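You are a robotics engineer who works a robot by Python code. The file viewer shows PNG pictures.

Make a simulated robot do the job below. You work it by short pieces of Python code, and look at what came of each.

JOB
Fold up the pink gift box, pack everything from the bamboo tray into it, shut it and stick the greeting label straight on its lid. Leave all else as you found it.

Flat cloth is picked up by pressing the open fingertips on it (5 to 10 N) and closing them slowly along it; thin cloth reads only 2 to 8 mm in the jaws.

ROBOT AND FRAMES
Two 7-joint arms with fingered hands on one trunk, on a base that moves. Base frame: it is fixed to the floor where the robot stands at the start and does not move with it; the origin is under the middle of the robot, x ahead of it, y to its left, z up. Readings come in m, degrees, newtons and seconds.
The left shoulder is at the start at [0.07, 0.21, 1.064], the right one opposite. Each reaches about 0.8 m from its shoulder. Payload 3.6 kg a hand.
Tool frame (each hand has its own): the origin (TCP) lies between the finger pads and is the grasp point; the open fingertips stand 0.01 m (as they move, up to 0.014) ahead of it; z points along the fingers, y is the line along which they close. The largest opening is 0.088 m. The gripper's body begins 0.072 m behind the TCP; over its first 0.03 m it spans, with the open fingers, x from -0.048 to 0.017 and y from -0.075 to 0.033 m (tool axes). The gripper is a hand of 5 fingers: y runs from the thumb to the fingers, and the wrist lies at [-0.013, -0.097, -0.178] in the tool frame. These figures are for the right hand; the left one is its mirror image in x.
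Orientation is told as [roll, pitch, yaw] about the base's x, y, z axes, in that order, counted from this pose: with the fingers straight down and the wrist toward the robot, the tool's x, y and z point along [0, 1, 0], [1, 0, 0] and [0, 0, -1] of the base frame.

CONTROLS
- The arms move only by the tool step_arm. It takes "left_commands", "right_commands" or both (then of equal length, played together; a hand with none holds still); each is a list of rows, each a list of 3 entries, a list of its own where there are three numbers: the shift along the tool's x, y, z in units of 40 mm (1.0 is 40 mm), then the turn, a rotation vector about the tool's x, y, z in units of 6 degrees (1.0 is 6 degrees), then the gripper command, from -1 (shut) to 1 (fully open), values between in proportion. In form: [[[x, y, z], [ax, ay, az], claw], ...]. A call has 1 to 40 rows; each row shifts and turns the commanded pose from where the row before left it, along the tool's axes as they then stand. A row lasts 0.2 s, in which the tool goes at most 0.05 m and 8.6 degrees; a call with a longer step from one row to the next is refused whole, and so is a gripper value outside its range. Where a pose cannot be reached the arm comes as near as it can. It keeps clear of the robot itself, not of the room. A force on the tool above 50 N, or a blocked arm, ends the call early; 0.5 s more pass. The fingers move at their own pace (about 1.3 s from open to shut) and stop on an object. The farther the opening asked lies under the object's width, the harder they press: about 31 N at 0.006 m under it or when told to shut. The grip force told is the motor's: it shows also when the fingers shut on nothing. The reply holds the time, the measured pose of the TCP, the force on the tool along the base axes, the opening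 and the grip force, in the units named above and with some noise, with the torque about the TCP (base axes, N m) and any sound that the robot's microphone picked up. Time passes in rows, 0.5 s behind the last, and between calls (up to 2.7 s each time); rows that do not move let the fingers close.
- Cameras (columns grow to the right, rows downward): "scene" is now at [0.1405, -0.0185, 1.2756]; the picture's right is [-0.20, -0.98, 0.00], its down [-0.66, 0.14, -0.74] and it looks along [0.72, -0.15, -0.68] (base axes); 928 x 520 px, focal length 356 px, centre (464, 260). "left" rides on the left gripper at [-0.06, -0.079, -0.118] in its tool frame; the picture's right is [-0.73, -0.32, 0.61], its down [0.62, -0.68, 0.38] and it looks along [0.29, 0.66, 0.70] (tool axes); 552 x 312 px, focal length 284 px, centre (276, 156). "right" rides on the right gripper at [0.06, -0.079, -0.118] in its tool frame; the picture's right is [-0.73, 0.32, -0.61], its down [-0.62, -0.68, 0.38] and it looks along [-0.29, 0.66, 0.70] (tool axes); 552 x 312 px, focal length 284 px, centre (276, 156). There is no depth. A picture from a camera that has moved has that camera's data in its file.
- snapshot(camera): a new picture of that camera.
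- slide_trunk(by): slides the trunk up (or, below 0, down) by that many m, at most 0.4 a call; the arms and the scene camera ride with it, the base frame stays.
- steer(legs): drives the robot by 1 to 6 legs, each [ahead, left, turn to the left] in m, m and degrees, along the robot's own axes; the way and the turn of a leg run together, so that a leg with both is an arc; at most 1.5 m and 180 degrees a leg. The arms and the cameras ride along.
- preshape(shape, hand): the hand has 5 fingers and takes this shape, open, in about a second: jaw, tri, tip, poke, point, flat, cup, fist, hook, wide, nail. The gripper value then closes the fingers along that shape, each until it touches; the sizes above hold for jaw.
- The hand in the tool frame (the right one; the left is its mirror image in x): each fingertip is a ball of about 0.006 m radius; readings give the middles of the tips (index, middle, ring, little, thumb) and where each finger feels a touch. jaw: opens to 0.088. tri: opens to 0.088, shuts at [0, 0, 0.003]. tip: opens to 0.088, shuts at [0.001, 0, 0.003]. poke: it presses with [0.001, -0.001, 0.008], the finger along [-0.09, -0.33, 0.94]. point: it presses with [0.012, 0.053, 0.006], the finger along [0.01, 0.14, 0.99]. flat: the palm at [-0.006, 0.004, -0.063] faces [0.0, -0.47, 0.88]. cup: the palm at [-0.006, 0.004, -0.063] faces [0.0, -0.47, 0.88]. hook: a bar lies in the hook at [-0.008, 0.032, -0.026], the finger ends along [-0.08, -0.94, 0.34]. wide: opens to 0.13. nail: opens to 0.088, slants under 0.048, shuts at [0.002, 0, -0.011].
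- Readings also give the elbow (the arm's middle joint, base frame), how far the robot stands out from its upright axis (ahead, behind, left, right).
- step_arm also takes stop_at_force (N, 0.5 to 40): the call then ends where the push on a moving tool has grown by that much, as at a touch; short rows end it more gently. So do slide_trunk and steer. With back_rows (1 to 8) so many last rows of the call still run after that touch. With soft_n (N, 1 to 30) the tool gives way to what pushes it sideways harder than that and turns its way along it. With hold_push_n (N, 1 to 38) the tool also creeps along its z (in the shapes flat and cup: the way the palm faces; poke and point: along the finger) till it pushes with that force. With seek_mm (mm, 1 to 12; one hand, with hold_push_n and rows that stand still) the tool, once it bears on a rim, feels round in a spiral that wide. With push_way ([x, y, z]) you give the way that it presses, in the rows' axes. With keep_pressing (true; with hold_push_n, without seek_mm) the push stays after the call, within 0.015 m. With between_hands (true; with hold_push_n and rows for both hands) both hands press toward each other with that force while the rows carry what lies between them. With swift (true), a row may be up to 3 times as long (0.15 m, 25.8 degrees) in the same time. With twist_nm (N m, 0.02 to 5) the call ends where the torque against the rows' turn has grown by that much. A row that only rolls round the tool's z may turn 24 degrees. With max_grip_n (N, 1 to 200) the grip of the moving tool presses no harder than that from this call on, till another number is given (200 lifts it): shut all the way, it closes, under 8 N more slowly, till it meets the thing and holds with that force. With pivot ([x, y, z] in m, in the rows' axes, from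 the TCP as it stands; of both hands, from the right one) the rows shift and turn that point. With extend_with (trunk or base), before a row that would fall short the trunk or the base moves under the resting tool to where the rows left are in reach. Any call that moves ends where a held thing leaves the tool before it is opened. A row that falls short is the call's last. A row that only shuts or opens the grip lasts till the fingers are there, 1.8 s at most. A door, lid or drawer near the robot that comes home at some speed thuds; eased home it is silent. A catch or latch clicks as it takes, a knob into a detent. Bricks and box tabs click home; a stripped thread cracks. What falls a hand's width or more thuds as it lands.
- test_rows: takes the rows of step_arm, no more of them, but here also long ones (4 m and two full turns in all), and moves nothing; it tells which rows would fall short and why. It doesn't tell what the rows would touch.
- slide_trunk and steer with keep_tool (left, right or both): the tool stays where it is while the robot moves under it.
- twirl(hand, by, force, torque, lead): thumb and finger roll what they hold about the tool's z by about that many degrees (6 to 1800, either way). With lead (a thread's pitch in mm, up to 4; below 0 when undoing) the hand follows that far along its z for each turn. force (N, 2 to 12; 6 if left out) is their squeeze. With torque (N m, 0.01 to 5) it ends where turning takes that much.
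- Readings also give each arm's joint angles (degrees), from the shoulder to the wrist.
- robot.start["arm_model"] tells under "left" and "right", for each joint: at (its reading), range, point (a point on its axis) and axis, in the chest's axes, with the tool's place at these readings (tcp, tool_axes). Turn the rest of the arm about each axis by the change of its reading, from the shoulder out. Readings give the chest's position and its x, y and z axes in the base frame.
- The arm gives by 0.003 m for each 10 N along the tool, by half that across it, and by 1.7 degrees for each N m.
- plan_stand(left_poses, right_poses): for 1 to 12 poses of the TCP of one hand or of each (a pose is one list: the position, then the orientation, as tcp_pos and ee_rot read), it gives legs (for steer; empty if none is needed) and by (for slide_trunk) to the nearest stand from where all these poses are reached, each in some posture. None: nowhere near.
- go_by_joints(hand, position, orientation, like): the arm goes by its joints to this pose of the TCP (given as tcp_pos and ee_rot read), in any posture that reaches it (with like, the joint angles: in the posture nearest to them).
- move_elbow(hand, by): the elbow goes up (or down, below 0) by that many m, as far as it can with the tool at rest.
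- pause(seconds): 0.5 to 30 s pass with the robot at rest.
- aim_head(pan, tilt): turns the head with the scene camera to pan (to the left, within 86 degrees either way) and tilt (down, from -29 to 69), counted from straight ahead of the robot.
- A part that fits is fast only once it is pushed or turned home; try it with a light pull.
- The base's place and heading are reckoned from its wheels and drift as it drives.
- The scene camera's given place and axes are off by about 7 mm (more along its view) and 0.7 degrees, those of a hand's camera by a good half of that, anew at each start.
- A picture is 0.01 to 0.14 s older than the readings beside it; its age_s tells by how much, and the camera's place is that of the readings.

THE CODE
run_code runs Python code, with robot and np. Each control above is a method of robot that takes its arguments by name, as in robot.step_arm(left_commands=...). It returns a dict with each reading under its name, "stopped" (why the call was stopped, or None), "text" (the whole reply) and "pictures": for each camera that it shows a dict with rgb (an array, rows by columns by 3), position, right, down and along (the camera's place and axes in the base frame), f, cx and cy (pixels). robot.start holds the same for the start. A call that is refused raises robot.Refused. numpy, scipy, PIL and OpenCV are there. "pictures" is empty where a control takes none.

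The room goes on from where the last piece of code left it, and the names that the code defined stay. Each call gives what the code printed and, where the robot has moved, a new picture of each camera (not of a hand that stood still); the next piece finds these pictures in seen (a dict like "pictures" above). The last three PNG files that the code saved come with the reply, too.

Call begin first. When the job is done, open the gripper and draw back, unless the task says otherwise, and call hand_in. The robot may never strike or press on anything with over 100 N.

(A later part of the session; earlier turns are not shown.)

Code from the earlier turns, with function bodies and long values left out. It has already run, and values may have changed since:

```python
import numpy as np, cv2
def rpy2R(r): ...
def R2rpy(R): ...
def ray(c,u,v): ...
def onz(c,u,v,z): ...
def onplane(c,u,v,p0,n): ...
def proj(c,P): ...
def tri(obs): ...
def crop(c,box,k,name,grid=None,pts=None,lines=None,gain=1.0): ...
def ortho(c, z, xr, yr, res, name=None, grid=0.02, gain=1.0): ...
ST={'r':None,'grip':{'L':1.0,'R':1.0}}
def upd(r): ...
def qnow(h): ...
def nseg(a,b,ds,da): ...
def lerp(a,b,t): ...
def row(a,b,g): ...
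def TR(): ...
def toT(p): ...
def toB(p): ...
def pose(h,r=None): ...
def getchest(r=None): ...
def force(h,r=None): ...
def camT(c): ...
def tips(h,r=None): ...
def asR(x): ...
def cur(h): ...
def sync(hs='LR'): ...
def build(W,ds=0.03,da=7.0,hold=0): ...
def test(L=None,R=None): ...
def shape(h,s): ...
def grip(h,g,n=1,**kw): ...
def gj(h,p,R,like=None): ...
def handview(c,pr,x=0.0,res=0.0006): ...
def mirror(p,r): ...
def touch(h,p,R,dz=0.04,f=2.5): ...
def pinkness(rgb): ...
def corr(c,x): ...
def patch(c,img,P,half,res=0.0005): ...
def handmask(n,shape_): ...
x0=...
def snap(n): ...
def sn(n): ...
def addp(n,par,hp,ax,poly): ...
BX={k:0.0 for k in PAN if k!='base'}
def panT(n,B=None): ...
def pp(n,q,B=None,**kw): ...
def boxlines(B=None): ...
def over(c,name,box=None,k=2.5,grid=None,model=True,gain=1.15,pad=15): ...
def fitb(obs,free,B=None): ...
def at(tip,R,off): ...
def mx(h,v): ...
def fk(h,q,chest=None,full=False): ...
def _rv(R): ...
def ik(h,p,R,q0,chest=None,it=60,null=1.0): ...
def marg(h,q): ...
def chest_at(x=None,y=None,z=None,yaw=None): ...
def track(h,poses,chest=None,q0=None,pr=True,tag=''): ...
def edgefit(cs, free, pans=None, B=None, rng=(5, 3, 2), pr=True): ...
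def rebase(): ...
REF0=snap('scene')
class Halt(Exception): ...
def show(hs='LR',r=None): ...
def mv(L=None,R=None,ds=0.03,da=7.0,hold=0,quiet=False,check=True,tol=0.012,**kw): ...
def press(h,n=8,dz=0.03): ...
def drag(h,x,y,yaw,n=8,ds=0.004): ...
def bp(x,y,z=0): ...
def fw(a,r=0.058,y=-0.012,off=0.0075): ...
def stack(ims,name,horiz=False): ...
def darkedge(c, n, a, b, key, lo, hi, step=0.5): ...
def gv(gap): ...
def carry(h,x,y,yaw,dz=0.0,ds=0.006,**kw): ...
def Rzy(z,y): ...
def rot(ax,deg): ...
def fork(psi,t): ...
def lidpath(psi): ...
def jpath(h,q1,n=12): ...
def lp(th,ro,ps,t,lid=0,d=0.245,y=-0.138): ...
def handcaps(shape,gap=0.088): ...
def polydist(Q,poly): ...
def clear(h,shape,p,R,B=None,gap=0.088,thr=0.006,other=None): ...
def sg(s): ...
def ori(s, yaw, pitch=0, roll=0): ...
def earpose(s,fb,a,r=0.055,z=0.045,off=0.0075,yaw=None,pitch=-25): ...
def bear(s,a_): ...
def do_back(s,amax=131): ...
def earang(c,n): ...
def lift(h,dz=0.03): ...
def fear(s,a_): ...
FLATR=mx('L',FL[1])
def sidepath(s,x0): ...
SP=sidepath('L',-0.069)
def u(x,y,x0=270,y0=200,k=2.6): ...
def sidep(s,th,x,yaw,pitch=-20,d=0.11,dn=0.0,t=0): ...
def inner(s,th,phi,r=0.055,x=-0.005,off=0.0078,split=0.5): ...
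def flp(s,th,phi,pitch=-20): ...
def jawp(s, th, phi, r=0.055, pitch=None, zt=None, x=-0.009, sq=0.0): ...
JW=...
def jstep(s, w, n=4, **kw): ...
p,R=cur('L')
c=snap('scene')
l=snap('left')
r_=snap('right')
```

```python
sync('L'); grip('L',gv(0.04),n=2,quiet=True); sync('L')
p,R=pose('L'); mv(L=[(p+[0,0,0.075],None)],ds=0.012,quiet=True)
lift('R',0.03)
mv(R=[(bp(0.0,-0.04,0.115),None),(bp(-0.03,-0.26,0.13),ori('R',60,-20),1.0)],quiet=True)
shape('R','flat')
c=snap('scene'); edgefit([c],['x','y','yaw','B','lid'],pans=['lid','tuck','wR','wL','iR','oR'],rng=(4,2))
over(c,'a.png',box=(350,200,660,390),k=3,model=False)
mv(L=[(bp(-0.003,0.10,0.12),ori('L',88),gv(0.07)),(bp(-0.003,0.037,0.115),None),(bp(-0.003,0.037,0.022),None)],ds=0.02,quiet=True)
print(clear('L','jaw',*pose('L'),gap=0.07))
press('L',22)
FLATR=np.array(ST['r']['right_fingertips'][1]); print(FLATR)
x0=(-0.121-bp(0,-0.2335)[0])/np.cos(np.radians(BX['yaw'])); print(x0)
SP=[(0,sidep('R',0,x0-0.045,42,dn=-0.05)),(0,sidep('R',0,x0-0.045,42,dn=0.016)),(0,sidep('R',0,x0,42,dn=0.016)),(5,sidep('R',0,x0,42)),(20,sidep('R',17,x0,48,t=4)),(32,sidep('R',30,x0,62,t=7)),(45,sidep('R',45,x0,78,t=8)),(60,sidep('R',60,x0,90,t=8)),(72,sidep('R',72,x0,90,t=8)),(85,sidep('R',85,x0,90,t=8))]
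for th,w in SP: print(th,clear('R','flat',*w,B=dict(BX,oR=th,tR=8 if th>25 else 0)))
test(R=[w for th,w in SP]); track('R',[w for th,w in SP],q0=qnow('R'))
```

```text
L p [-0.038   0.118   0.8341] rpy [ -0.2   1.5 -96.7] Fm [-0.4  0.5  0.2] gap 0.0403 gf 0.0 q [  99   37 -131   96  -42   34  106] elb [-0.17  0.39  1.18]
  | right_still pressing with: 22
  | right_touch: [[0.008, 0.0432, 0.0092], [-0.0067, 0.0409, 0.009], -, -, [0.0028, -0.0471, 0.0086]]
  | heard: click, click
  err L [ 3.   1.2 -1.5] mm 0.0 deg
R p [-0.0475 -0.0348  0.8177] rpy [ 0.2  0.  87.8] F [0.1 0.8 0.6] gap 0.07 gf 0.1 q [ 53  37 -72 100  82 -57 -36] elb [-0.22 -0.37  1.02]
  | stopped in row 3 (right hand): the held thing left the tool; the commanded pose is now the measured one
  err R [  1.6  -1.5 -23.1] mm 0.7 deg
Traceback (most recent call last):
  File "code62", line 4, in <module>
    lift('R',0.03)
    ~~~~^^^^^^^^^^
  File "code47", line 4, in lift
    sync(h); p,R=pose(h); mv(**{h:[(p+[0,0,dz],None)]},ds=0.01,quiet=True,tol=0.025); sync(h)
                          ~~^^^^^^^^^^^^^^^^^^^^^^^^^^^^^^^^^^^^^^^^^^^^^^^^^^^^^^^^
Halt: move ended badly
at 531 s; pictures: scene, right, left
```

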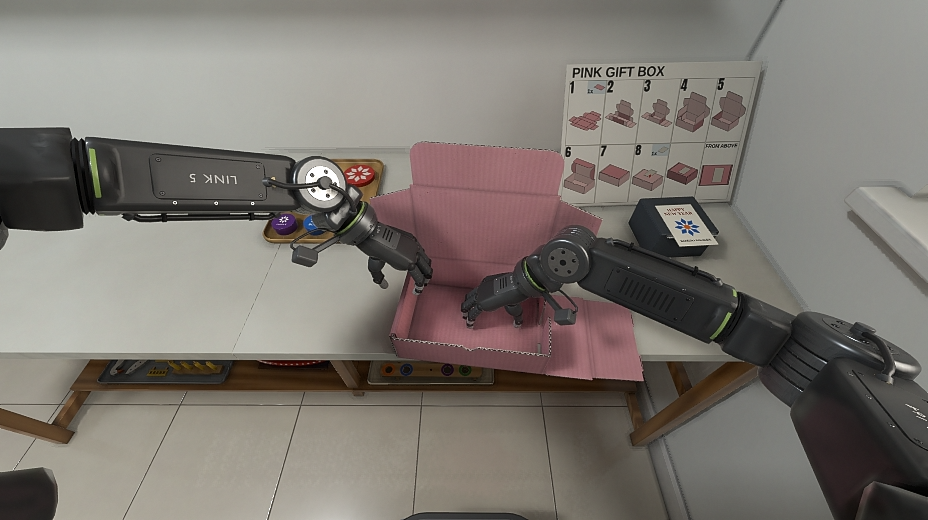

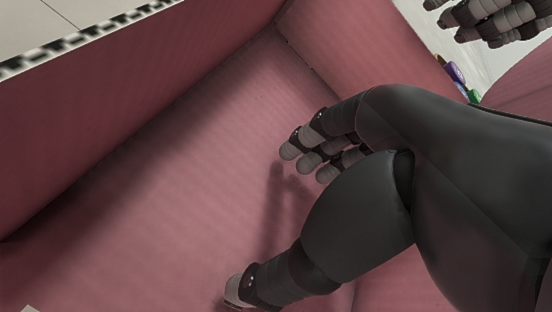

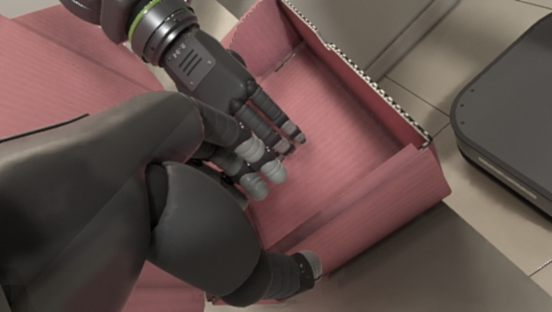

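```python
sync(); lift('R',0.02)
p,R=pose('L'); mv(L=[(p+[0,0.08,0.03],None)],quiet=True)
mv(R=[(bp(0.02,-0.005,0.045),ori('R',80,-10),1.0)],ds=0.015,quiet=True)
r_=snap('right'); c=snap('scene')
BX.update(oL=90,tL=90,iL=90); edgefit([c],['x','y','yaw','B','lid'],pans=['lid','tuck','wR','wL','iR','oR'],rng=(4,2))
stack([over(c,None,box=(370,240,500,380),k=4),crop(r_,(180,0,400,140),4,None,gain=1.4)],'a.png',True)
```

```text
{'x': -0.043, 'y': -0.0002, 'yaw': -6.4, 'B': 85.7, 'lid': 1.6} n 105 med 0.27
at 535 s; pictures: scene, right, left, a.png
```

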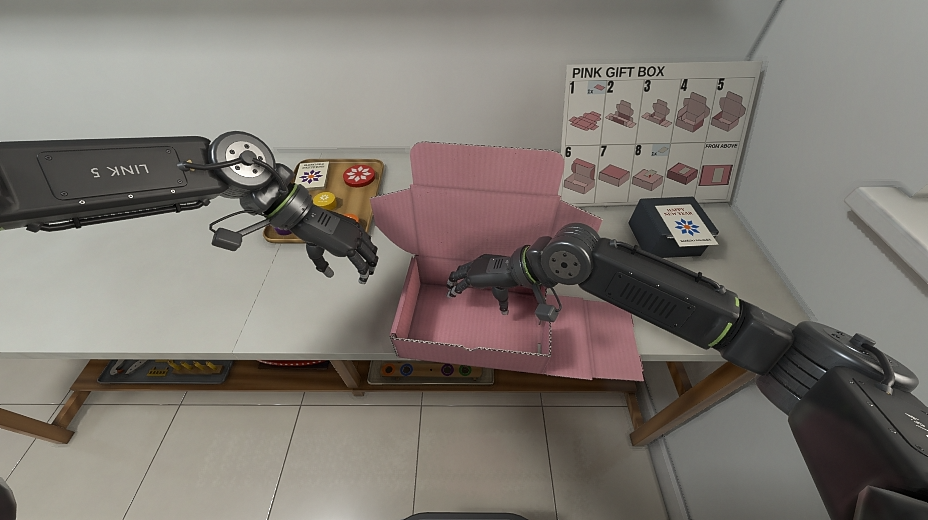

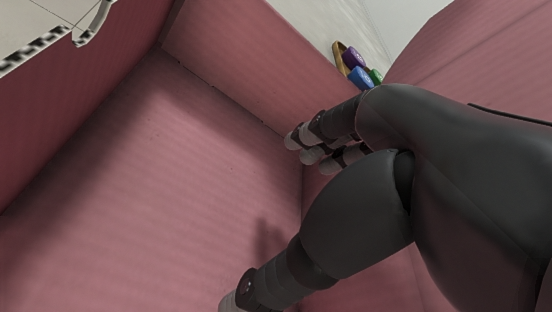

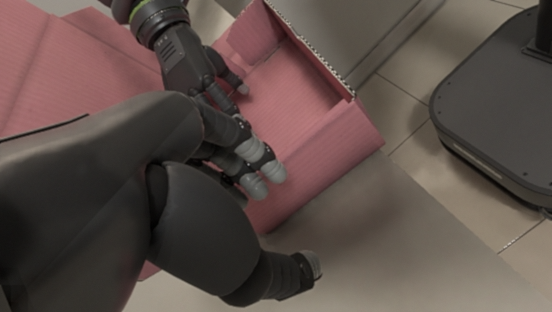

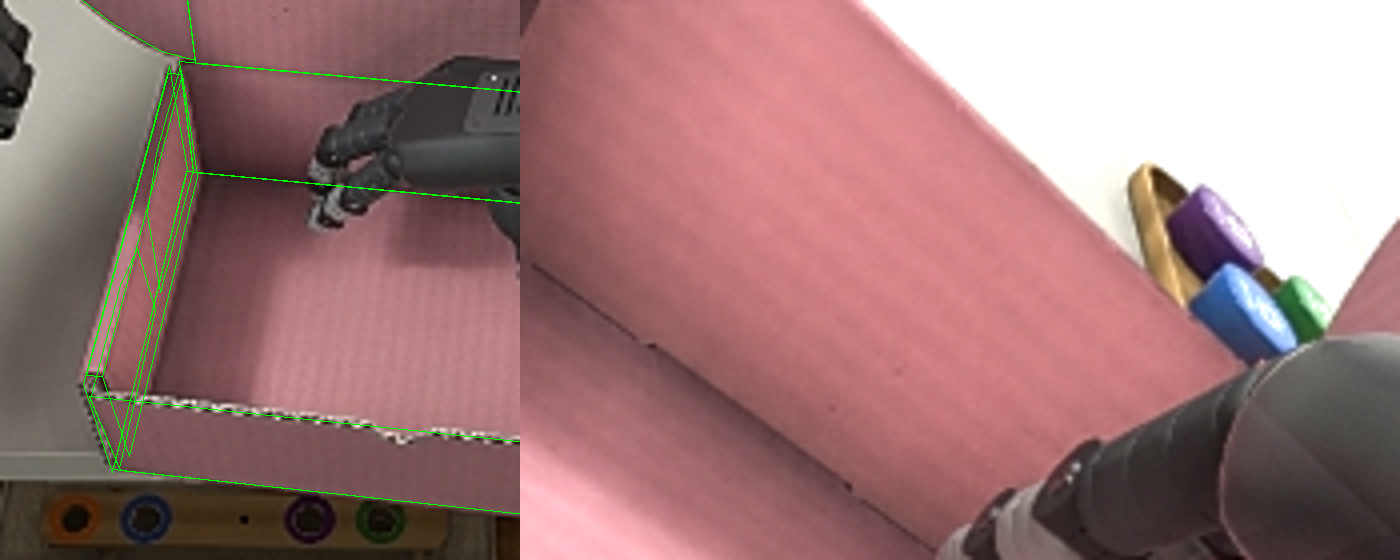

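```python
mv(R=[(bp(0.0,-0.03,0.115),ori('R',85)),(bp(-0.03,-0.26,0.13),ori('R',60,-20),1.0)],quiet=True)
shape('R','flat')
sync('L')
mv(L=[(bp(-0.003,0.10,0.12),ori('L',88),gv(0.07)),(bp(-0.003,0.037,0.115),None),(bp(-0.003,0.037,0.022),None)],ds=0.02,quiet=True)
print(clear('L','jaw',*pose('L'),gap=0.07))
press('L',22)
FLATR=np.array(ST['r']['right_fingertips'][1]); print(FLATR)
x0=(-0.121-bp(0,-0.2335)[0])/np.cos(np.radians(BX['yaw'])); print(x0)
SP=[(0,sidep('R',0,x0-0.045,42,dn=-0.05)),(0,sidep('R',0,x0-0.045,42,dn=0.016)),(0,sidep('R',0,x0,42,dn=0.016)),(5,sidep('R',0,x0,42)),(20,sidep('R',17,x0,48,t=4)),(32,sidep('R',30,x0,62,t=7)),(45,sidep('R',45,x0,78,t=8)),(60,sidep('R',60,x0,90,t=8)),(72,sidep('R',72,x0,90,t=8)),(85,sidep('R',85,x0,90,t=8))]
for th,w in SP: print(th,clear('R','flat',*w,B=dict(BX,oR=th,tR=8 if th>25 else 0)))
test(R=[w for th,w in SP]); track('R',[w for th,w in SP],q0=qnow('R')); show('R')
```

```text
L p [-0.0417  0.0367  0.8112] rpy [  0.4  -0.7 -94.4] Fm [-0.1  0.7 18.2] gap 0.0701 gf 0.1 q [  92   27 -127   93  -48   26  117] elb [-0.14  0.34  1.16]
  | left_still pressing with: 22
  | left_touch: [-, [0.0068, 0.0405, 0.0094], -, -, [-0.003, -0.0474, 0.0096]]
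[-0.0089  0.089  -0.0164]
-0.05242557367686209
0 
0 
0 
5 ring/iR:4 middle/iR:5
20 index/iR:1 middle/iR:4
32 index/iR:4 middle/iR:5
45 middle/iR:0 index/iR:4
60 middle/iR:0
72 middle/iR:-1
85 middle/iR:-1
every row is in reach
right fingertips at the last pose, as now bent (base frame): [[0.514, -0.094, 0.914], [0.531, -0.082, 0.912], [0.551, -0.086, 0.913], [0.573, -0.103, 0.915], [0.498, -0.136, 0.92]]
 R score 12 ['12/j4', '25/j4', '29/j4', '25/j4', '22/j4', '27/j4', '33/j4', '34/j6', '35/j4', '32/j4'] q0 [  51   96 -120  132   95   24  -45] elb [-0.45 -0.51  1.16] [-0.36 -0.49  1.13]
R p [-0.1036 -0.2564  0.9321] rpy [ -0.3 -20.3  53.9] Fm [ 0.2 -0.2 -0.2] gap 0.0001 gf 0.0 q [ 36  96 -60 125 136 -21 -66] elb [-0.42 -0.51  1.18]
  | left_still pressing with: 22
  | left_touch: [-, [0.0068, 0.0405, 0.0094], -, -, [-0.003, -0.0474, 0.0096]]
at 547 s; pictures: scene, right, left
```

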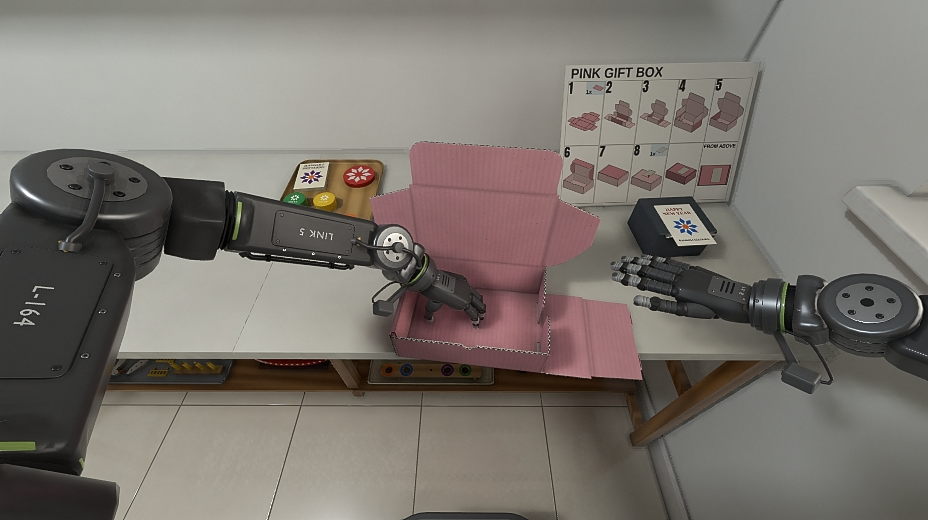

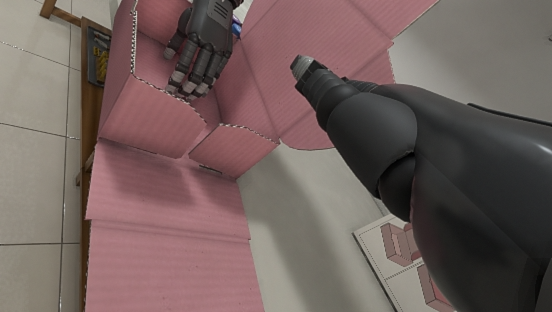

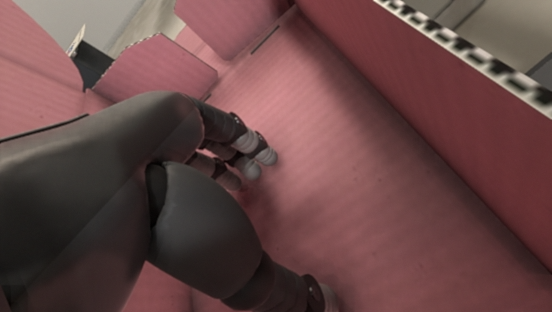

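```python
c=sn('scene')
stack([crop(REF0,(770,160,928,280),3.5,None,grid=20),crop(c,(810,160,928,280),3.5,None,grid=20)],'a.png',True)
print(tri([(REF0,791,187),(c,844,198)]))
print(onz(c,838,352,0.8), onz(c,735,207,0.8))
```

```text
(array([ 0.0507, -0.5627,  1.0201]), [array([-0.7,  0.5]), array([ 1. , -0.5])])
[-0.0969 -0.6295  0.8   ] [ 0.2778 -0.6333  0.8   ]
at 547 s; pictures: a.png
```

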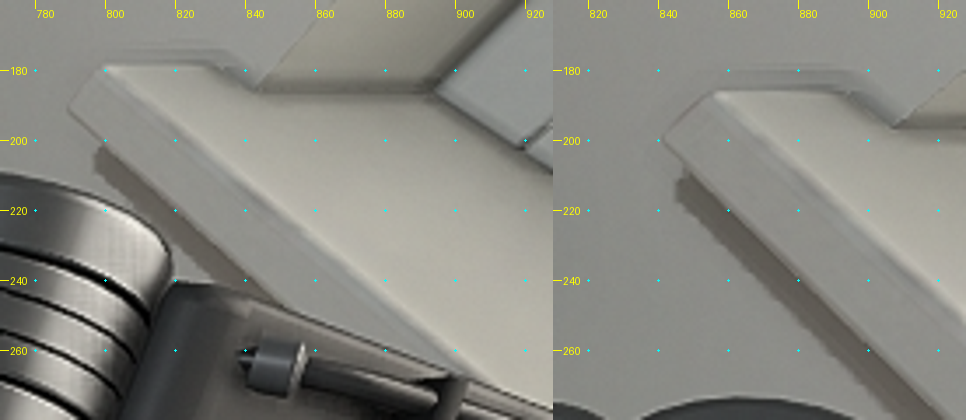

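```python
print(tri([(REF0,799.5,178.5),(c,857,186)]), tri([(REF0,789,191),(c,842,199.5)]))
b=track('R',[w for th,w in SP],q0=qnow('R'),pr=False)
print(np.round([fk('R',q,full=True)[2][3] for q,e in b[1]],2))
print(ST['r']['stands out'], getchest()[0])
```

```text
(array([ 0.0669, -0.5845,  1.0288]), [array([ 0.2, -0.2]), array([-0.3,  0.2])]) (array([ 0.0658, -0.5817,  1.0029]), [array([ 0.3, -0.2]), array([-0.4,  0.2])])
[[-0.45 -0.51  1.16]
 [-0.4  -0.5   1.11]
 [-0.39 -0.5   1.11]
 [-0.4  -0.5   1.12]
 [-0.42 -0.51  1.14]
 [-0.42 -0.51  1.15]
 [-0.4  -0.5   1.14]
 [-0.37 -0.5   1.13]
 [-0.37 -0.5   1.13]
 [-0.36 -0.49  1.13]]
[0.532, 0.267, 0.403, 0.585] [-0.5024  0.0104  1.1688]
at 547 s; pictures: none, as the robot has not moved
```

```python
sync('R')
mv(R=[SP[0][1]],quiet=True); sync('R'); mv(R=[SP[1][1]],ds=0.015,quiet=True)
r=mv(R=[SP[2][1]],ds=0.005,stop_at_force=4,quiet=True)
if r['stopped']: raise Halt('touch')
print(tips('R'))
mv(R=[w for th,w in SP[3:7]],ds=0.007,da=4,hold=3)
c=snap('scene'); BX.update(oR=45,tR=8); edgefit([c],['x','y','yaw','oR','tR'],pans=['lid','tuck','wR','wL','iR','oR'],rng=(7,4,2))
over(c,'a.png',box=(370,200,680,390),k=2.6)
```

```text
[[-0.1408 -0.2157  0.7764]
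 [-0.1226 -0.2258  0.7746]
 [-0.1177 -0.2468  0.7752]
 [-0.1249 -0.2736  0.7794]
 [-0.1864 -0.2188  0.7833]]
R p [-0.1521 -0.2691  0.8294] rpy [  0.2 -19.9  71.5] Fm [ 0.1 -0.7 -1.2] gap 0.0001 gf 0.1 q [  59   88 -100  111  -25   34   72] elb [-0.4  -0.5   1.14]
  | left_still pressing with: 22
  | left_touch: [[-0.0074, 0.0435, 0.0095], [0.0079, 0.0396, 0.009], -, -, [-0.0024, -0.046, 0.0085]]
  | right_touch: [-, [-0.005, 0.0958, -0.0152], -, -, -]
{'x': -0.0428, 'y': 0.0007, 'yaw': -6.8, 'oR': 45.3, 'tR': 8.1} n 117 med 0.28
at 561 s; pictures: scene, right, left, a.png
```

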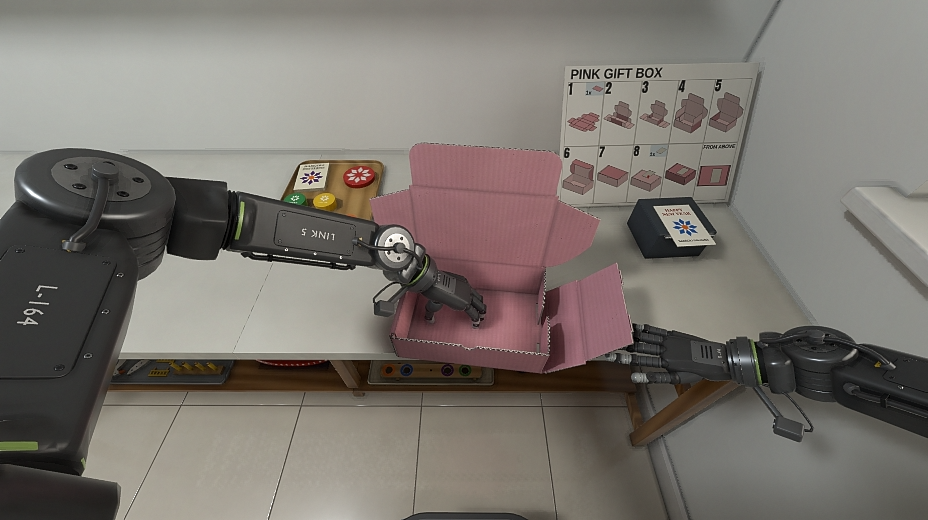

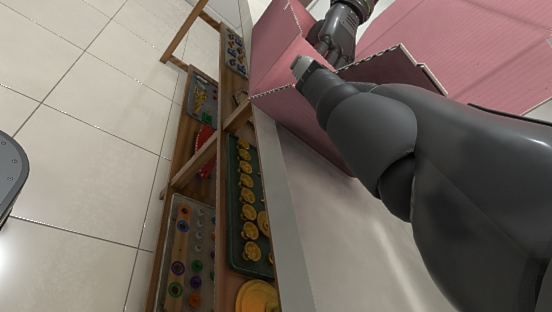

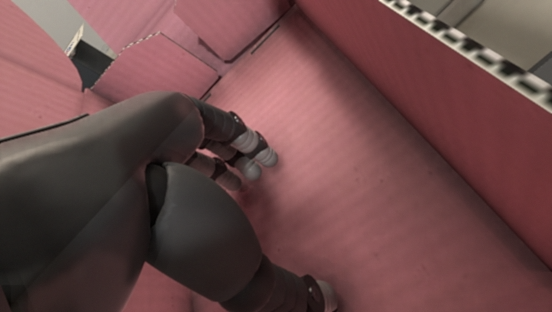

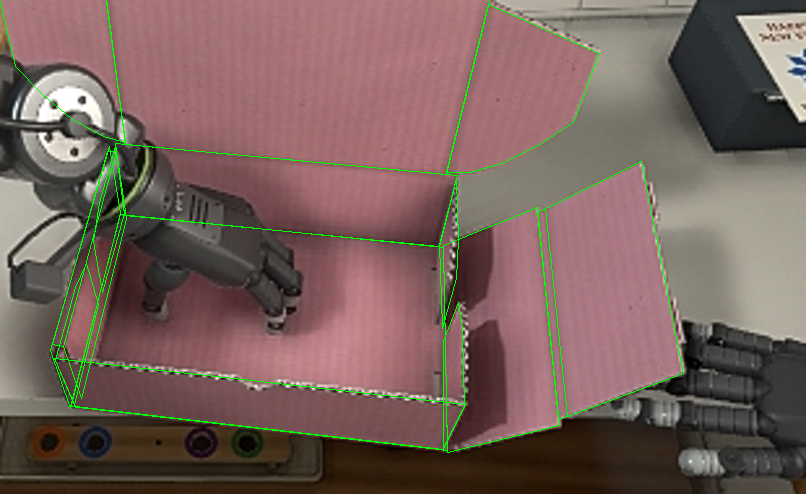

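```python
mv(R=[w for th,w in SP[7:]],ds=0.006,da=4,hold=3)
mv(R=[sidep('R',65,x0,90,t=3),sidep('R',44,x0,90),sidep('R',44,-0.005,90,d=0.138)],ds=0.012,da=4,hold=1,quiet=True)
W=[(60,5,-20),(75,12,-20),(88,16,-20),(90,30,-15),(90,45,-10),(90,60,-2),(90,72,5)]
mv(R=[flp('R',*w) for w in W[:5]],ds=0.006,da=4,hold=3)
mv(R=[flp('R',*w) for w in W[5:]],ds=0.005,da=4,hold=3)
c=snap('scene'); l=snap('left'); BX.update(oR=90,tR=36,iR=36)
stack([over(c,None,box=(430,220,630,390),k=3),crop(l,(0,0,400,200),2,None,gain=1.3)],'a.png',True)
mv(R=[flp('R',90,45,-10),flp('R',80,25,-20),flp('R',60,10,-20),at(bp(-0.005,-0.25,0.13),ori('R',90,-20),FLATR)],ds=0.012,da=5,quiet=True)
shape('R','jaw'); sync('R')
c=snap('scene'); BX.update(oR=62,tR=17,iR=12); edgefit([c],['x','y','yaw','oR','tR'],pans=['iR','oR','lid','tuck','wL'],rng=(8,5,3,2))
JP=[jawp('R',**j)[0] for j in JW]; test(R=JP)
```

```text
R p [-0.1282 -0.2064  0.8647] rpy [  0.3 -20.2  83.5] Fm [ 0.1 -1.1  0.1] gap 0.0001 gf 0.0 q [ 66  79 -96 113 -39  40  88] elb [-0.35 -0.49  1.13]
  | left_still pressing with: 22
  | left_touch: [[-0.0084, 0.043, 0.0093], [0.0086, 0.0398, 0.0093], -, -, [-0.0028, -0.0459, 0.008]]
  | right_touch: [-, [-0.0084, 0.0949, -0.0149], -, -, -]
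R p [-0.0764 -0.1701  0.8975] rpy [  0.  -10.5  82.7] Fm [-0.1 -2.1  0.7] gap 0.0001 gf 0.0 q [ 78  68 -98 112 -59  42 119] elb [-0.29 -0.48  1.14]
  | left_still pressing with: 22
  | left_touch: [[-0.0081, 0.0428, 0.0088], [0.0081, 0.0404, 0.0087], -, -, [-0.0022, -0.0455, 0.008]]
  | right_touch: [-, [-0.0087, 0.0913, -0.011], -, -, -]
R p [-0.0759 -0.1555  0.8999] rpy [ 0.3  4.5 83. ] Fm [ 0.  -0.3  2.1] gap 0.0001 gf 0.1 q [  88   61 -104  115  -78   49  143] elb [-0.26 -0.45  1.16]
  | left_still pressing with: 22
  | left_touch: [[-0.0076, 0.042, 0.0085], [0.0085, 0.0405, 0.0091], -, -, [-0.0027, -0.046, 0.008]]
  | right_touch: [-, [-0.0089, 0.0931, -0.0152], -, -, -]
  err R [-2.1 -0.3 -2.3] mm 0.4 deg
{'x': -0.0428, 'y': 0.001, 'yaw': -6.8, 'oR': 67.8, 'tR': 17.3} n 82 med 0.16
every row is in reach
right fingertips at the last pose, as now bent (base frame): [[0.559, -0.006, 0.825], [0.573, -0.002, 0.823], [0.586, -0.001, 0.827], [0.6, 0.0, 0.843], [0.581, -0.104, 0.828]]
at 583 s; pictures: scene, right, a.png
```

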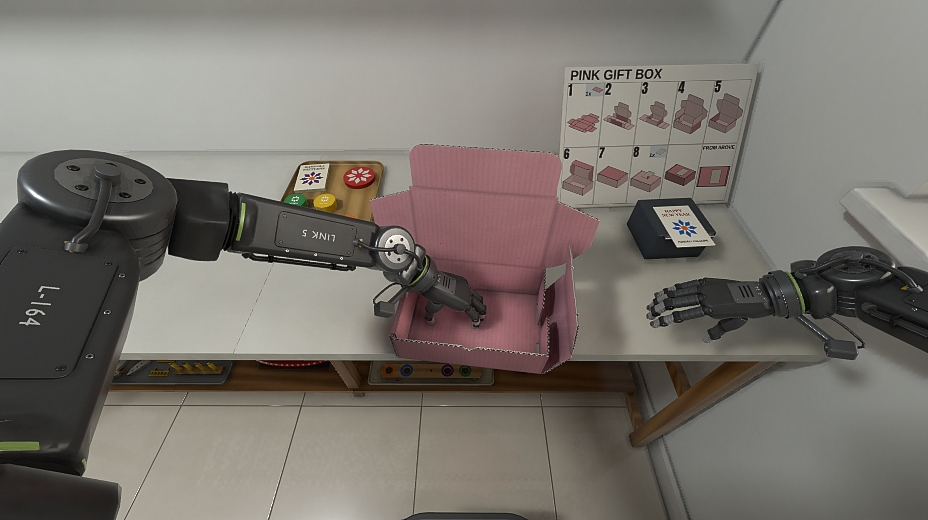

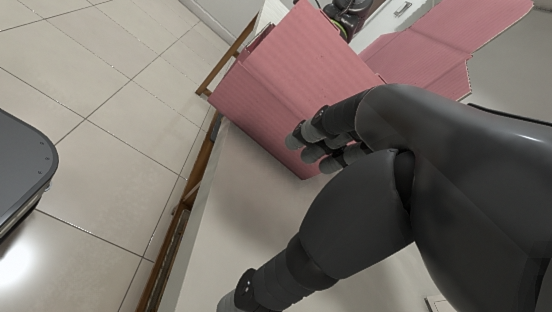

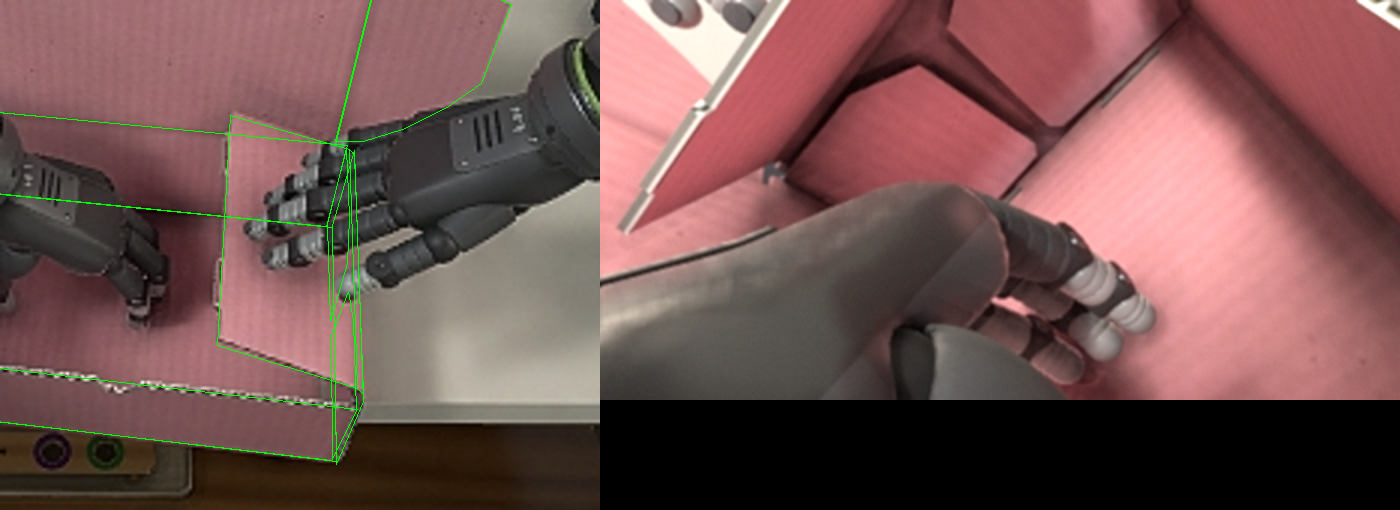

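```python
mv(R=[(JP[0][0]+[0,-0.015,0.008],JP[0][1]),JP[0]],ds=0.015,quiet=True); sync('R')
mv(R=JP[1:5],ds=0.007,da=4,hold=1,quiet=True)
for w in JP[5:11]: jstep('R',w,max_grip_n=12)
sync('R'); w=JP[11]; jstep('R',(w[0]+[0,0,0.001],w[1],w[2]),max_grip_n=12)
c=snap('scene'); l=snap('left'); r_=snap('right'); BX.update(oR=90,tR=82,iR=82); show('R')
stack([over(c,None,box=(430,220,630,390),k=3),crop(r_,(50,0,350,312),1.63,None,gain=1.3),crop(l,(100,0,400,200),1.8,None,gain=1.3)],'a.png',True)
```

```text
F [-0.9 -3.4  3.1] gap 0.0632 gf 1.4 mid [ 0.0013 -0.0692  0.1035] thumb [-0.0082 -0.1311  0.0597] touch [1, 0, 0, 0, 1] []
F [ 0.3 -1.2  0.9] gap 0.0591 gf 0.8 mid [-0.     -0.064   0.0933] thumb [-0.009  -0.1316  0.0605] touch [1, 0, 0, 0, 1] []
F [-0.4  0.   1.1] gap 0.0603 gf 9.5 mid [-0.0006 -0.0635  0.076 ] thumb [-0.0103 -0.1324  0.0548] touch [0, 1, 0, 0, 1] []
F [ 0.2 -0.1  1. ] gap 0.0534 gf 0.7 mid [-0.0011 -0.0674  0.0625] thumb [-0.0099 -0.1322  0.0504] touch [1, 1, 0, 0, 0] []
F [-0.2 -1.2  2.6] gap 0.0418 gf 1.2 mid [ 0.0009 -0.0778  0.0476] thumb [-0.0084 -0.1333  0.0428] touch [1, 1, 0, 0, 1] []
F [-0.4 -0.7  2.5] gap 0.0323 gf 1.3 mid [-0.001  -0.0849  0.0385] thumb [-0.0098 -0.1308  0.0377] touch [1, 1, 0, 0, 1] []
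F [-0.2 -1.4  7. ] gap 0.0261 gf 12.1 mid [ 0.0001 -0.0968  0.0331] thumb [-0.0079 -0.1308  0.0345] touch [1, 1, 0, 0, 1] []
R p [-0.0648 -0.1109  0.8369] rpy [ 0.   0.4 82.9] Fm [-0.4 -1.1  7.4] gap 0.0261 gf 12.1 q [  99   45 -132  108  -62   23  132] elb [-0.2  -0.4   1.19]
  | left_still pressing with: 22
  | left_touch: [-, [0.0073, 0.0416, 0.009], -, -, [-0.0029, -0.0463, 0.0075]]
  | right_touch: [[0.0043, 0.0128, 0.0039], [-0.0089, 0.0127, 0.0038], -, -, [0.0003, -0.0133, 0.0001]]
at 601 s; pictures: scene, right, a.png
```

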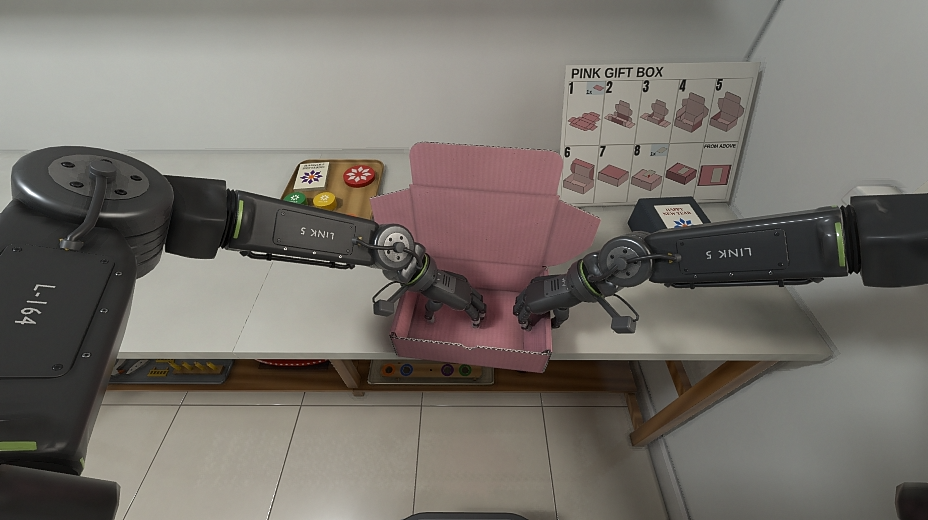

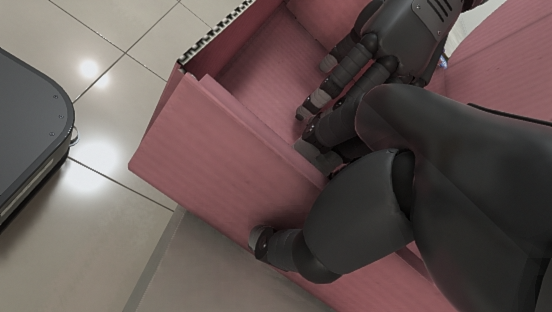

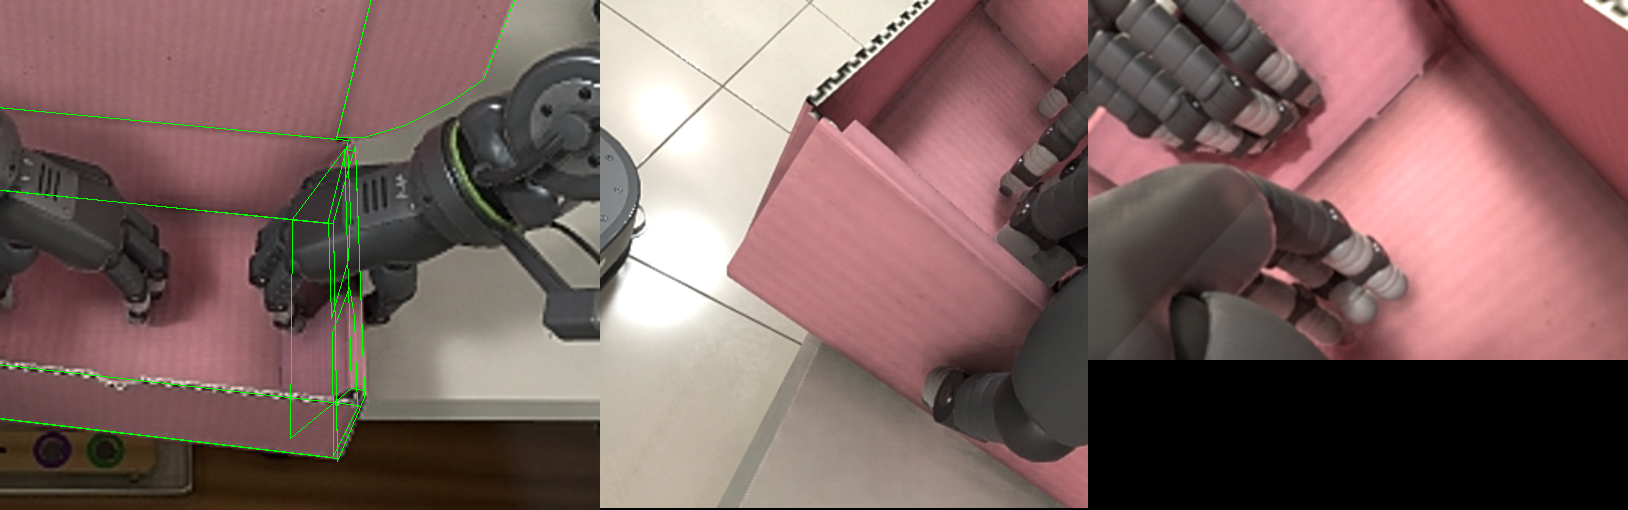

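```python
grip('R',gv(0.031),n=2,quiet=True); sync('R'); p,R=pose('R')
mv(R=[([p[0],p[1]-0.001,0.8325],None)],ds=0.002,hold=1)
out=rot([0,0,1],BX['yaw'])@[0,-1,0]
for gN,dy in ((16,0.002),(24,0.002),(200,0.003),(200,0.002)):
    p,R=cur('R'); r=mv(R=[(p+out*dy,None,-1)],hold=5,max_grip_n=gN)
    if 'click' in r['text']: break
```

```text
R p [-0.0652 -0.1103  0.8293] rpy [ 0.1  0.4 82.9] F [0.  1.8 2. ] gap 0.0305 gf 0.1 q [  96   45 -130  107  -64   24  133] elb [-0.2  -0.4   1.18]
  | left_still pressing with: 22
  | left_touch: [[-0.0082, 0.0428, 0.0092], [0.0078, 0.0412, 0.0095], -, -, [-0.0024, -0.047, 0.0075]]
  | right_touch: [[0.0052, 0.0152, 0.0041], [-0.009, 0.0153, 0.0043], -, -, -]
  err R [ 0.7  2.2 -3.2] mm 0.0 deg
R p [-0.0662 -0.1142  0.8279] rpy [ 0.1  0.3 83.3] Fm [0.5 2.1 0.9] gap 0.0236 gf 15.9 q [  96   46 -130  107  -64   24  132] elb [-0.2  -0.4   1.18]
  | left_still pressing with: 22
  | left_touch: [[-0.0081, 0.0431, 0.0092], [0.008, 0.0408, 0.009], -, -, [-0.0028, -0.046, 0.0088]]
  | right_touch: [[0.0049, 0.0151, 0.0046], [-0.01, 0.0161, 0.0031], [-0.0222, 0.015, 0.0007], [-0.0359, 0.0131, -0.0088], [0.0002, -0.0121, 0.0018]]
  err R [-0.2  0.3 -4.6] mm 0.4 deg
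R p [-0.0661 -0.1154  0.8286] rpy [-0.   0.2 83.3] Fm [-0.   0.6  0.2] gap 0.0199 gf 24.4 q [  96   46 -129  107  -64   24  131] elb [-0.2  -0.4   1.17]
  | left_still pressing with: 22
  | left_touch: [[-0.0072, 0.043, 0.0093], [0.0073, 0.0414, 0.0088], -, -, [-0.0033, -0.0467, 0.0078]]
  | right_touch: [[0.0049, 0.0145, 0.0029], [-0.0093, 0.0145, 0.0035], [-0.0227, 0.0133, 0.0016], [-0.0361, 0.0111, -0.0095], [0.0, -0.0081, 0.0015]]
  err R [ 0.2  1.1 -3.9] mm 0.5 deg
R p [-0.0658 -0.1186  0.8273] rpy [-0.   0.3 83.2] Fm [ 0.3 -2.8  0. ] gap 0.0113 gf 31.4 q [  96   47 -129  107  -64   24  131] elb [-0.21 -0.41  1.18]
  | left_still pressing with: 22
  | left_touch: [[-0.0082, 0.0426, 0.0095], [0.0088, 0.0399, 0.0089], -, -, [-0.0037, -0.0466, 0.0083]]
  | right_touch: [[0.008, 0.0073, 0.0017], [-0.0105, 0.0075, 0.0023], [-0.0235, 0.0067, -0.0015], [-0.0352, 0.0072, -0.0109], [0.0006, -0.0021, -0.0001]]
  err R [ 0.9  0.8 -5.2] mm 0.3 deg
R p [-0.066  -0.1198  0.8282] rpy [ 0.1  0.4 83.4] Fm [-1.8  0.8  0.2] gap 0.0115 gf 30.9 q [  96   47 -129  107  -64   25  130] elb [-0.21 -0.41  1.18]
  | left_still pressing with: 22
  | left_touch: [[-0.0065, 0.0442, 0.0088], [0.0087, 0.04, 0.009], -, -, [-0.0031, -0.0477, 0.0075]]
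  | right_touch: [[0.0009, 0.0075, 0.003], [-0.009, 0.0081, 0.0015], [-0.0229, 0.0079, -0.0002], [-0.0351, 0.0064, -0.01], [-0.0011, -0.0016, 0.0006]]
  err R [ 0.9  1.6 -4.3] mm 0.5 deg
at 611 s; pictures: scene, right
```

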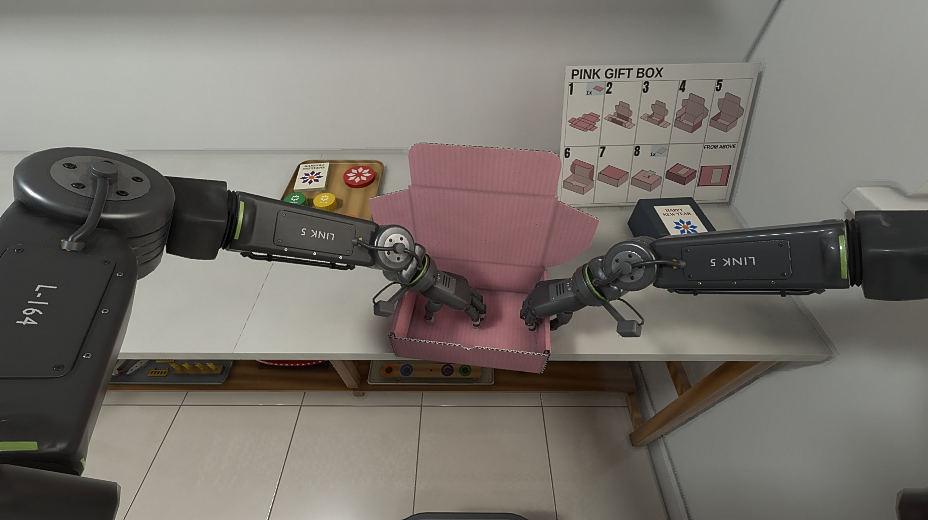

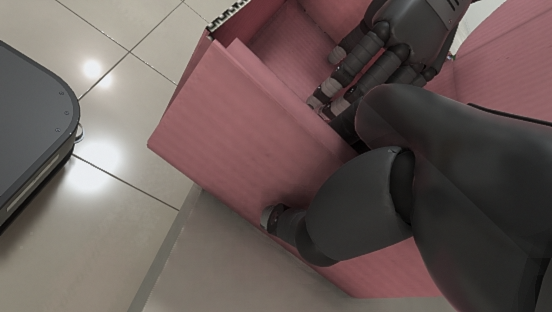

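```python
for i in range(3):
    p,R=cur('R'); r=mv(R=[(p+out*0.0015,None,-1)],hold=4,quiet=True)
    print(r['right_finger_gap'],r['right_grip_force'],force('R'),'click' in r['text'])
    if 'click' in r['text'] or force('R')[1]>10: break
l=snap('left'); crop(l,(180,0,340,130),5,'a.png',gain=1.3)
```

```text
err R [ 1.1  2.7 -4.1] mm 0.6 deg
0.0101 31.0 [-1.3721  3.4377  0.4   ] False
  err R [ 1.4  3.8 -3.9] mm 0.6 deg
0.0097 30.8 [-0.2645  8.5341  0.4   ] False
  err R [ 1.5  3.9 -4.2] mm 0.6 deg
0.0098 31.2 [ 1.8613  9.3592 -0.2   ] False
at 615 s; pictures: scene, a.png
```

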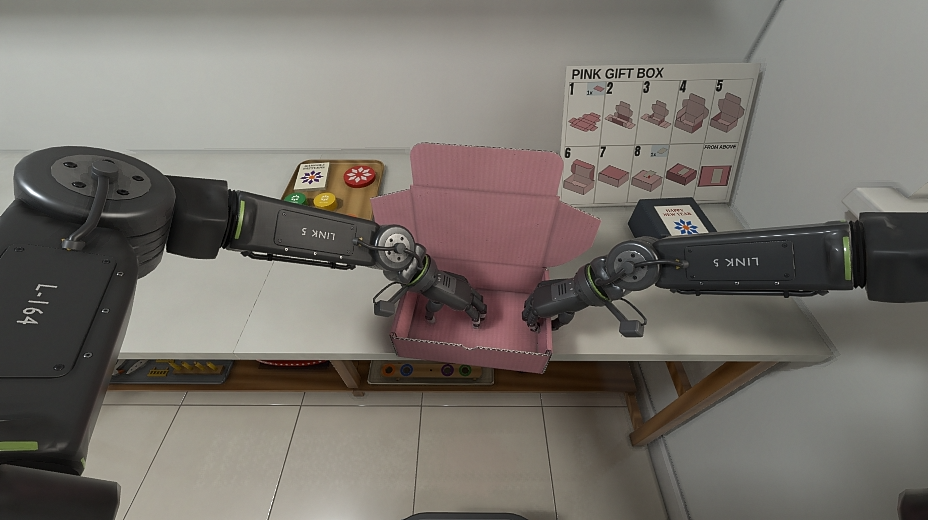

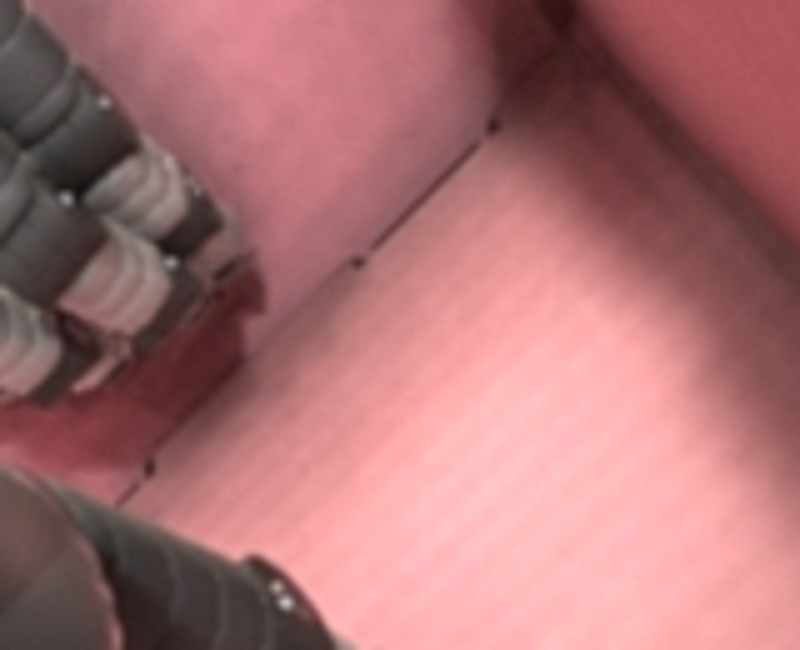

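```python
p,R=cur('R'); r=mv(R=[(p-out*0.003,None,-1)],hold=3)
r=mv(R=[(None,None,gv(0.03))],hold=4)
l=snap('left'); crop(l,(180,0,340,130),5,'a.png',gain=1.3)
```

```text
R p [-0.066  -0.1204  0.8275] rpy [ 0.1  0.4 83.4] Fm [-1.7  3.9 -0.1] gap 0.0084 gf 30.8 q [  96   47 -129  107  -64   25  130] elb [-0.21 -0.41  1.17]
  | left_still pressing with: 22
  | left_touch: [-, [0.0072, 0.041, 0.0089], -, -, [-0.0021, -0.0441, 0.0079]]
  | right_touch: [[0.0062, 0.0072, 0.0025], [-0.009, 0.0071, 0.0021], [-0.0238, 0.0072, -0.0006], [-0.035, 0.0066, -0.0103], [-0.0006, -0.0019, 0.001]]
  err R [ 1.1  2.5 -5. ] mm 0.5 deg
R p [-0.0663 -0.1231  0.8268] rpy [ 0.1  0.4 83.3] Fm [-0.1  1.1 -0.1] gap 0.0293 gf 0.1 q [  96   48 -129  107  -64   25  130] elb [-0.21 -0.41  1.18]
  | left_still pressing with: 22
  | left_touch: [[-0.0069, 0.0433, 0.0092], [0.0067, 0.041, 0.0092], -, -, [-0.0018, -0.0456, 0.0068]]
  | heard: click, click
  err R [ 0.8 -0.2 -5.7] mm 0.4 deg
at 618 s; pictures: scene, right, a.png
```

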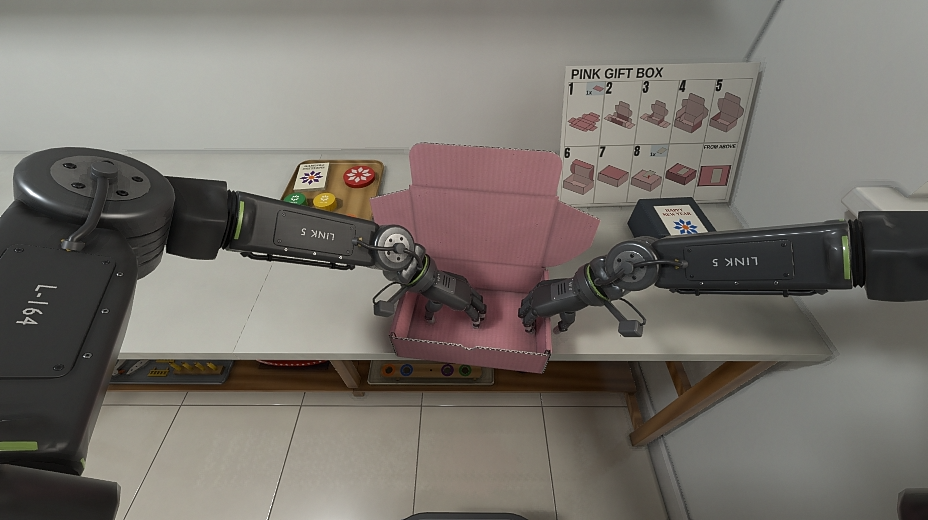

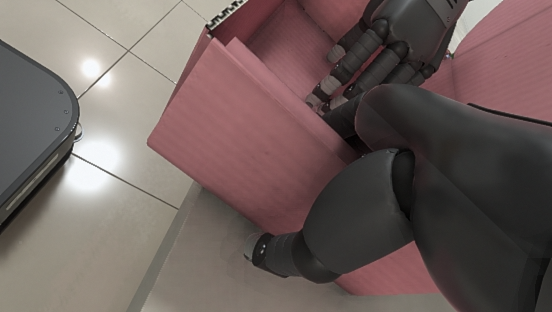

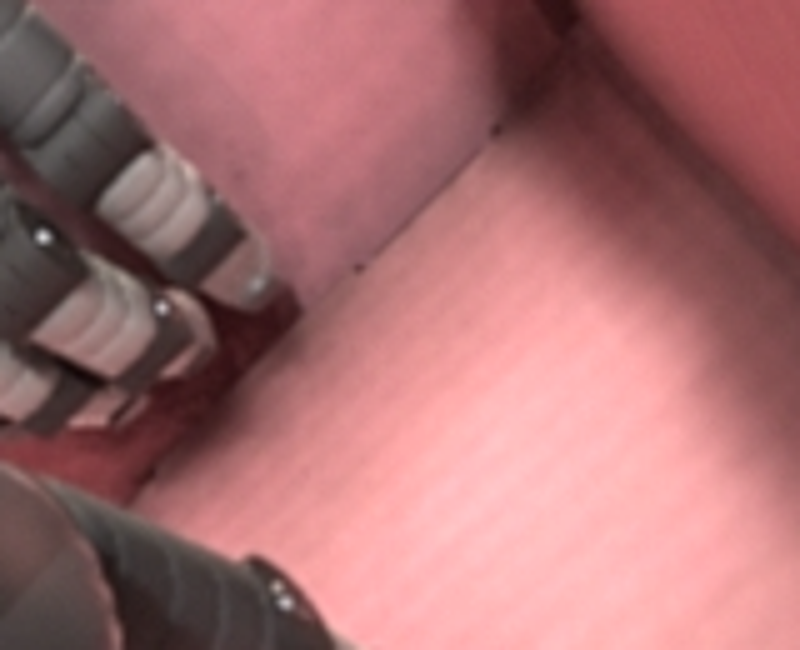

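```python
def lift(h,dz=0.03):
    sync(h); p,R=pose(h)
    for k in range(2):
        try: mv(**{h:[(p+[0,0,dz],None)]},ds=0.01,quiet=True,tol=0.025); break
        except Halt:
            if 'held thing left' not in (ST['r']['stopped'] or ''): raise
    sync(h)
grip('R',gv(0.042),n=1,quiet=True); lift('R',0.08); lift('L',0.03)
mv(L=[(bp(0,0.04,0.12),None,1.0),([0.02,0.30,0.98],[0,-5,-30])],R=[(bp(-0.01,-0.17,0.14),None,1.0),([-0.06,-0.24,0.97],[0,0,65])],quiet=True)
BX.update(oR=90,tR=90,iR=90)
c=snap('scene'); edgefit([c],['x','y','yaw','B','lid'],pans=['lid','tuck','wR','wL','F','oR','oL'],rng=(4,2))
print('F',darkedge(c,'F',(-0.157,-0.11),(-0.157,0.11),'F',72,105))
over(c,'a.png',box=(370,220,590,390),k=4,model=False)
upd(robot.aim_head(pan=25,tilt=35)); TS=[snap('scene')]; upd(robot.aim_head(pan=0,tilt=50))
for p,rp in (([0.12,0.42,0.97],[0,0,-10]),([0.15,0.46,0.95],[0,5,5])):
    try: mv(L=[(p,rp)],quiet=True); TS.append(snap('left'))
    except Halt as e: print(e)
stack([crop(t,(150,0,552,312),1.8,None,gain=1.25,grid=40) for t in TS[1:]],'b.png',True)
```

```text
err R [ 0.7 -0.2 -5.7] mm 0.4 deg
  err L [  0.1   2.3 -10. ] mm 0.5 deg
Traceback (most recent call last):
  File "code73", line 10, in <module>
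    mv(L=[(bp(0,0.04,0.12),None,1.0),([0.02,0.30,0.98],[0,-5,-30])],R=[(bp(-0.01,-0.17,0.14),None,1.0),([-0.06,-0.24,0.97],[0,0,65])],quiet=True)
    ~~^^^^^^^^^^^^^^^^^^^^^^^^^^^^^^^^^^^^^^^^^^^^^^^^^^^^^^^^^^^^^^^^^^^^^^^^^^^^^^^^^^^^^^^^^^^^^^^^^^^^^^^^^^^^^^^^^^^^^^^^^^^^^^^^^^^^^^^^^^^
Halt: not moved (rows from 0 of 14): left hand would fall short: row 14 (row 14: joint 6, 7 at its end (1 is at the shoulder); short by 0.023 m and 6.0 degrees; another posture of the arm reaches the last pose; with extend_with the robot looks for a place from which the rows are in reach)
at 622 s; pictures: scene, right, left
```

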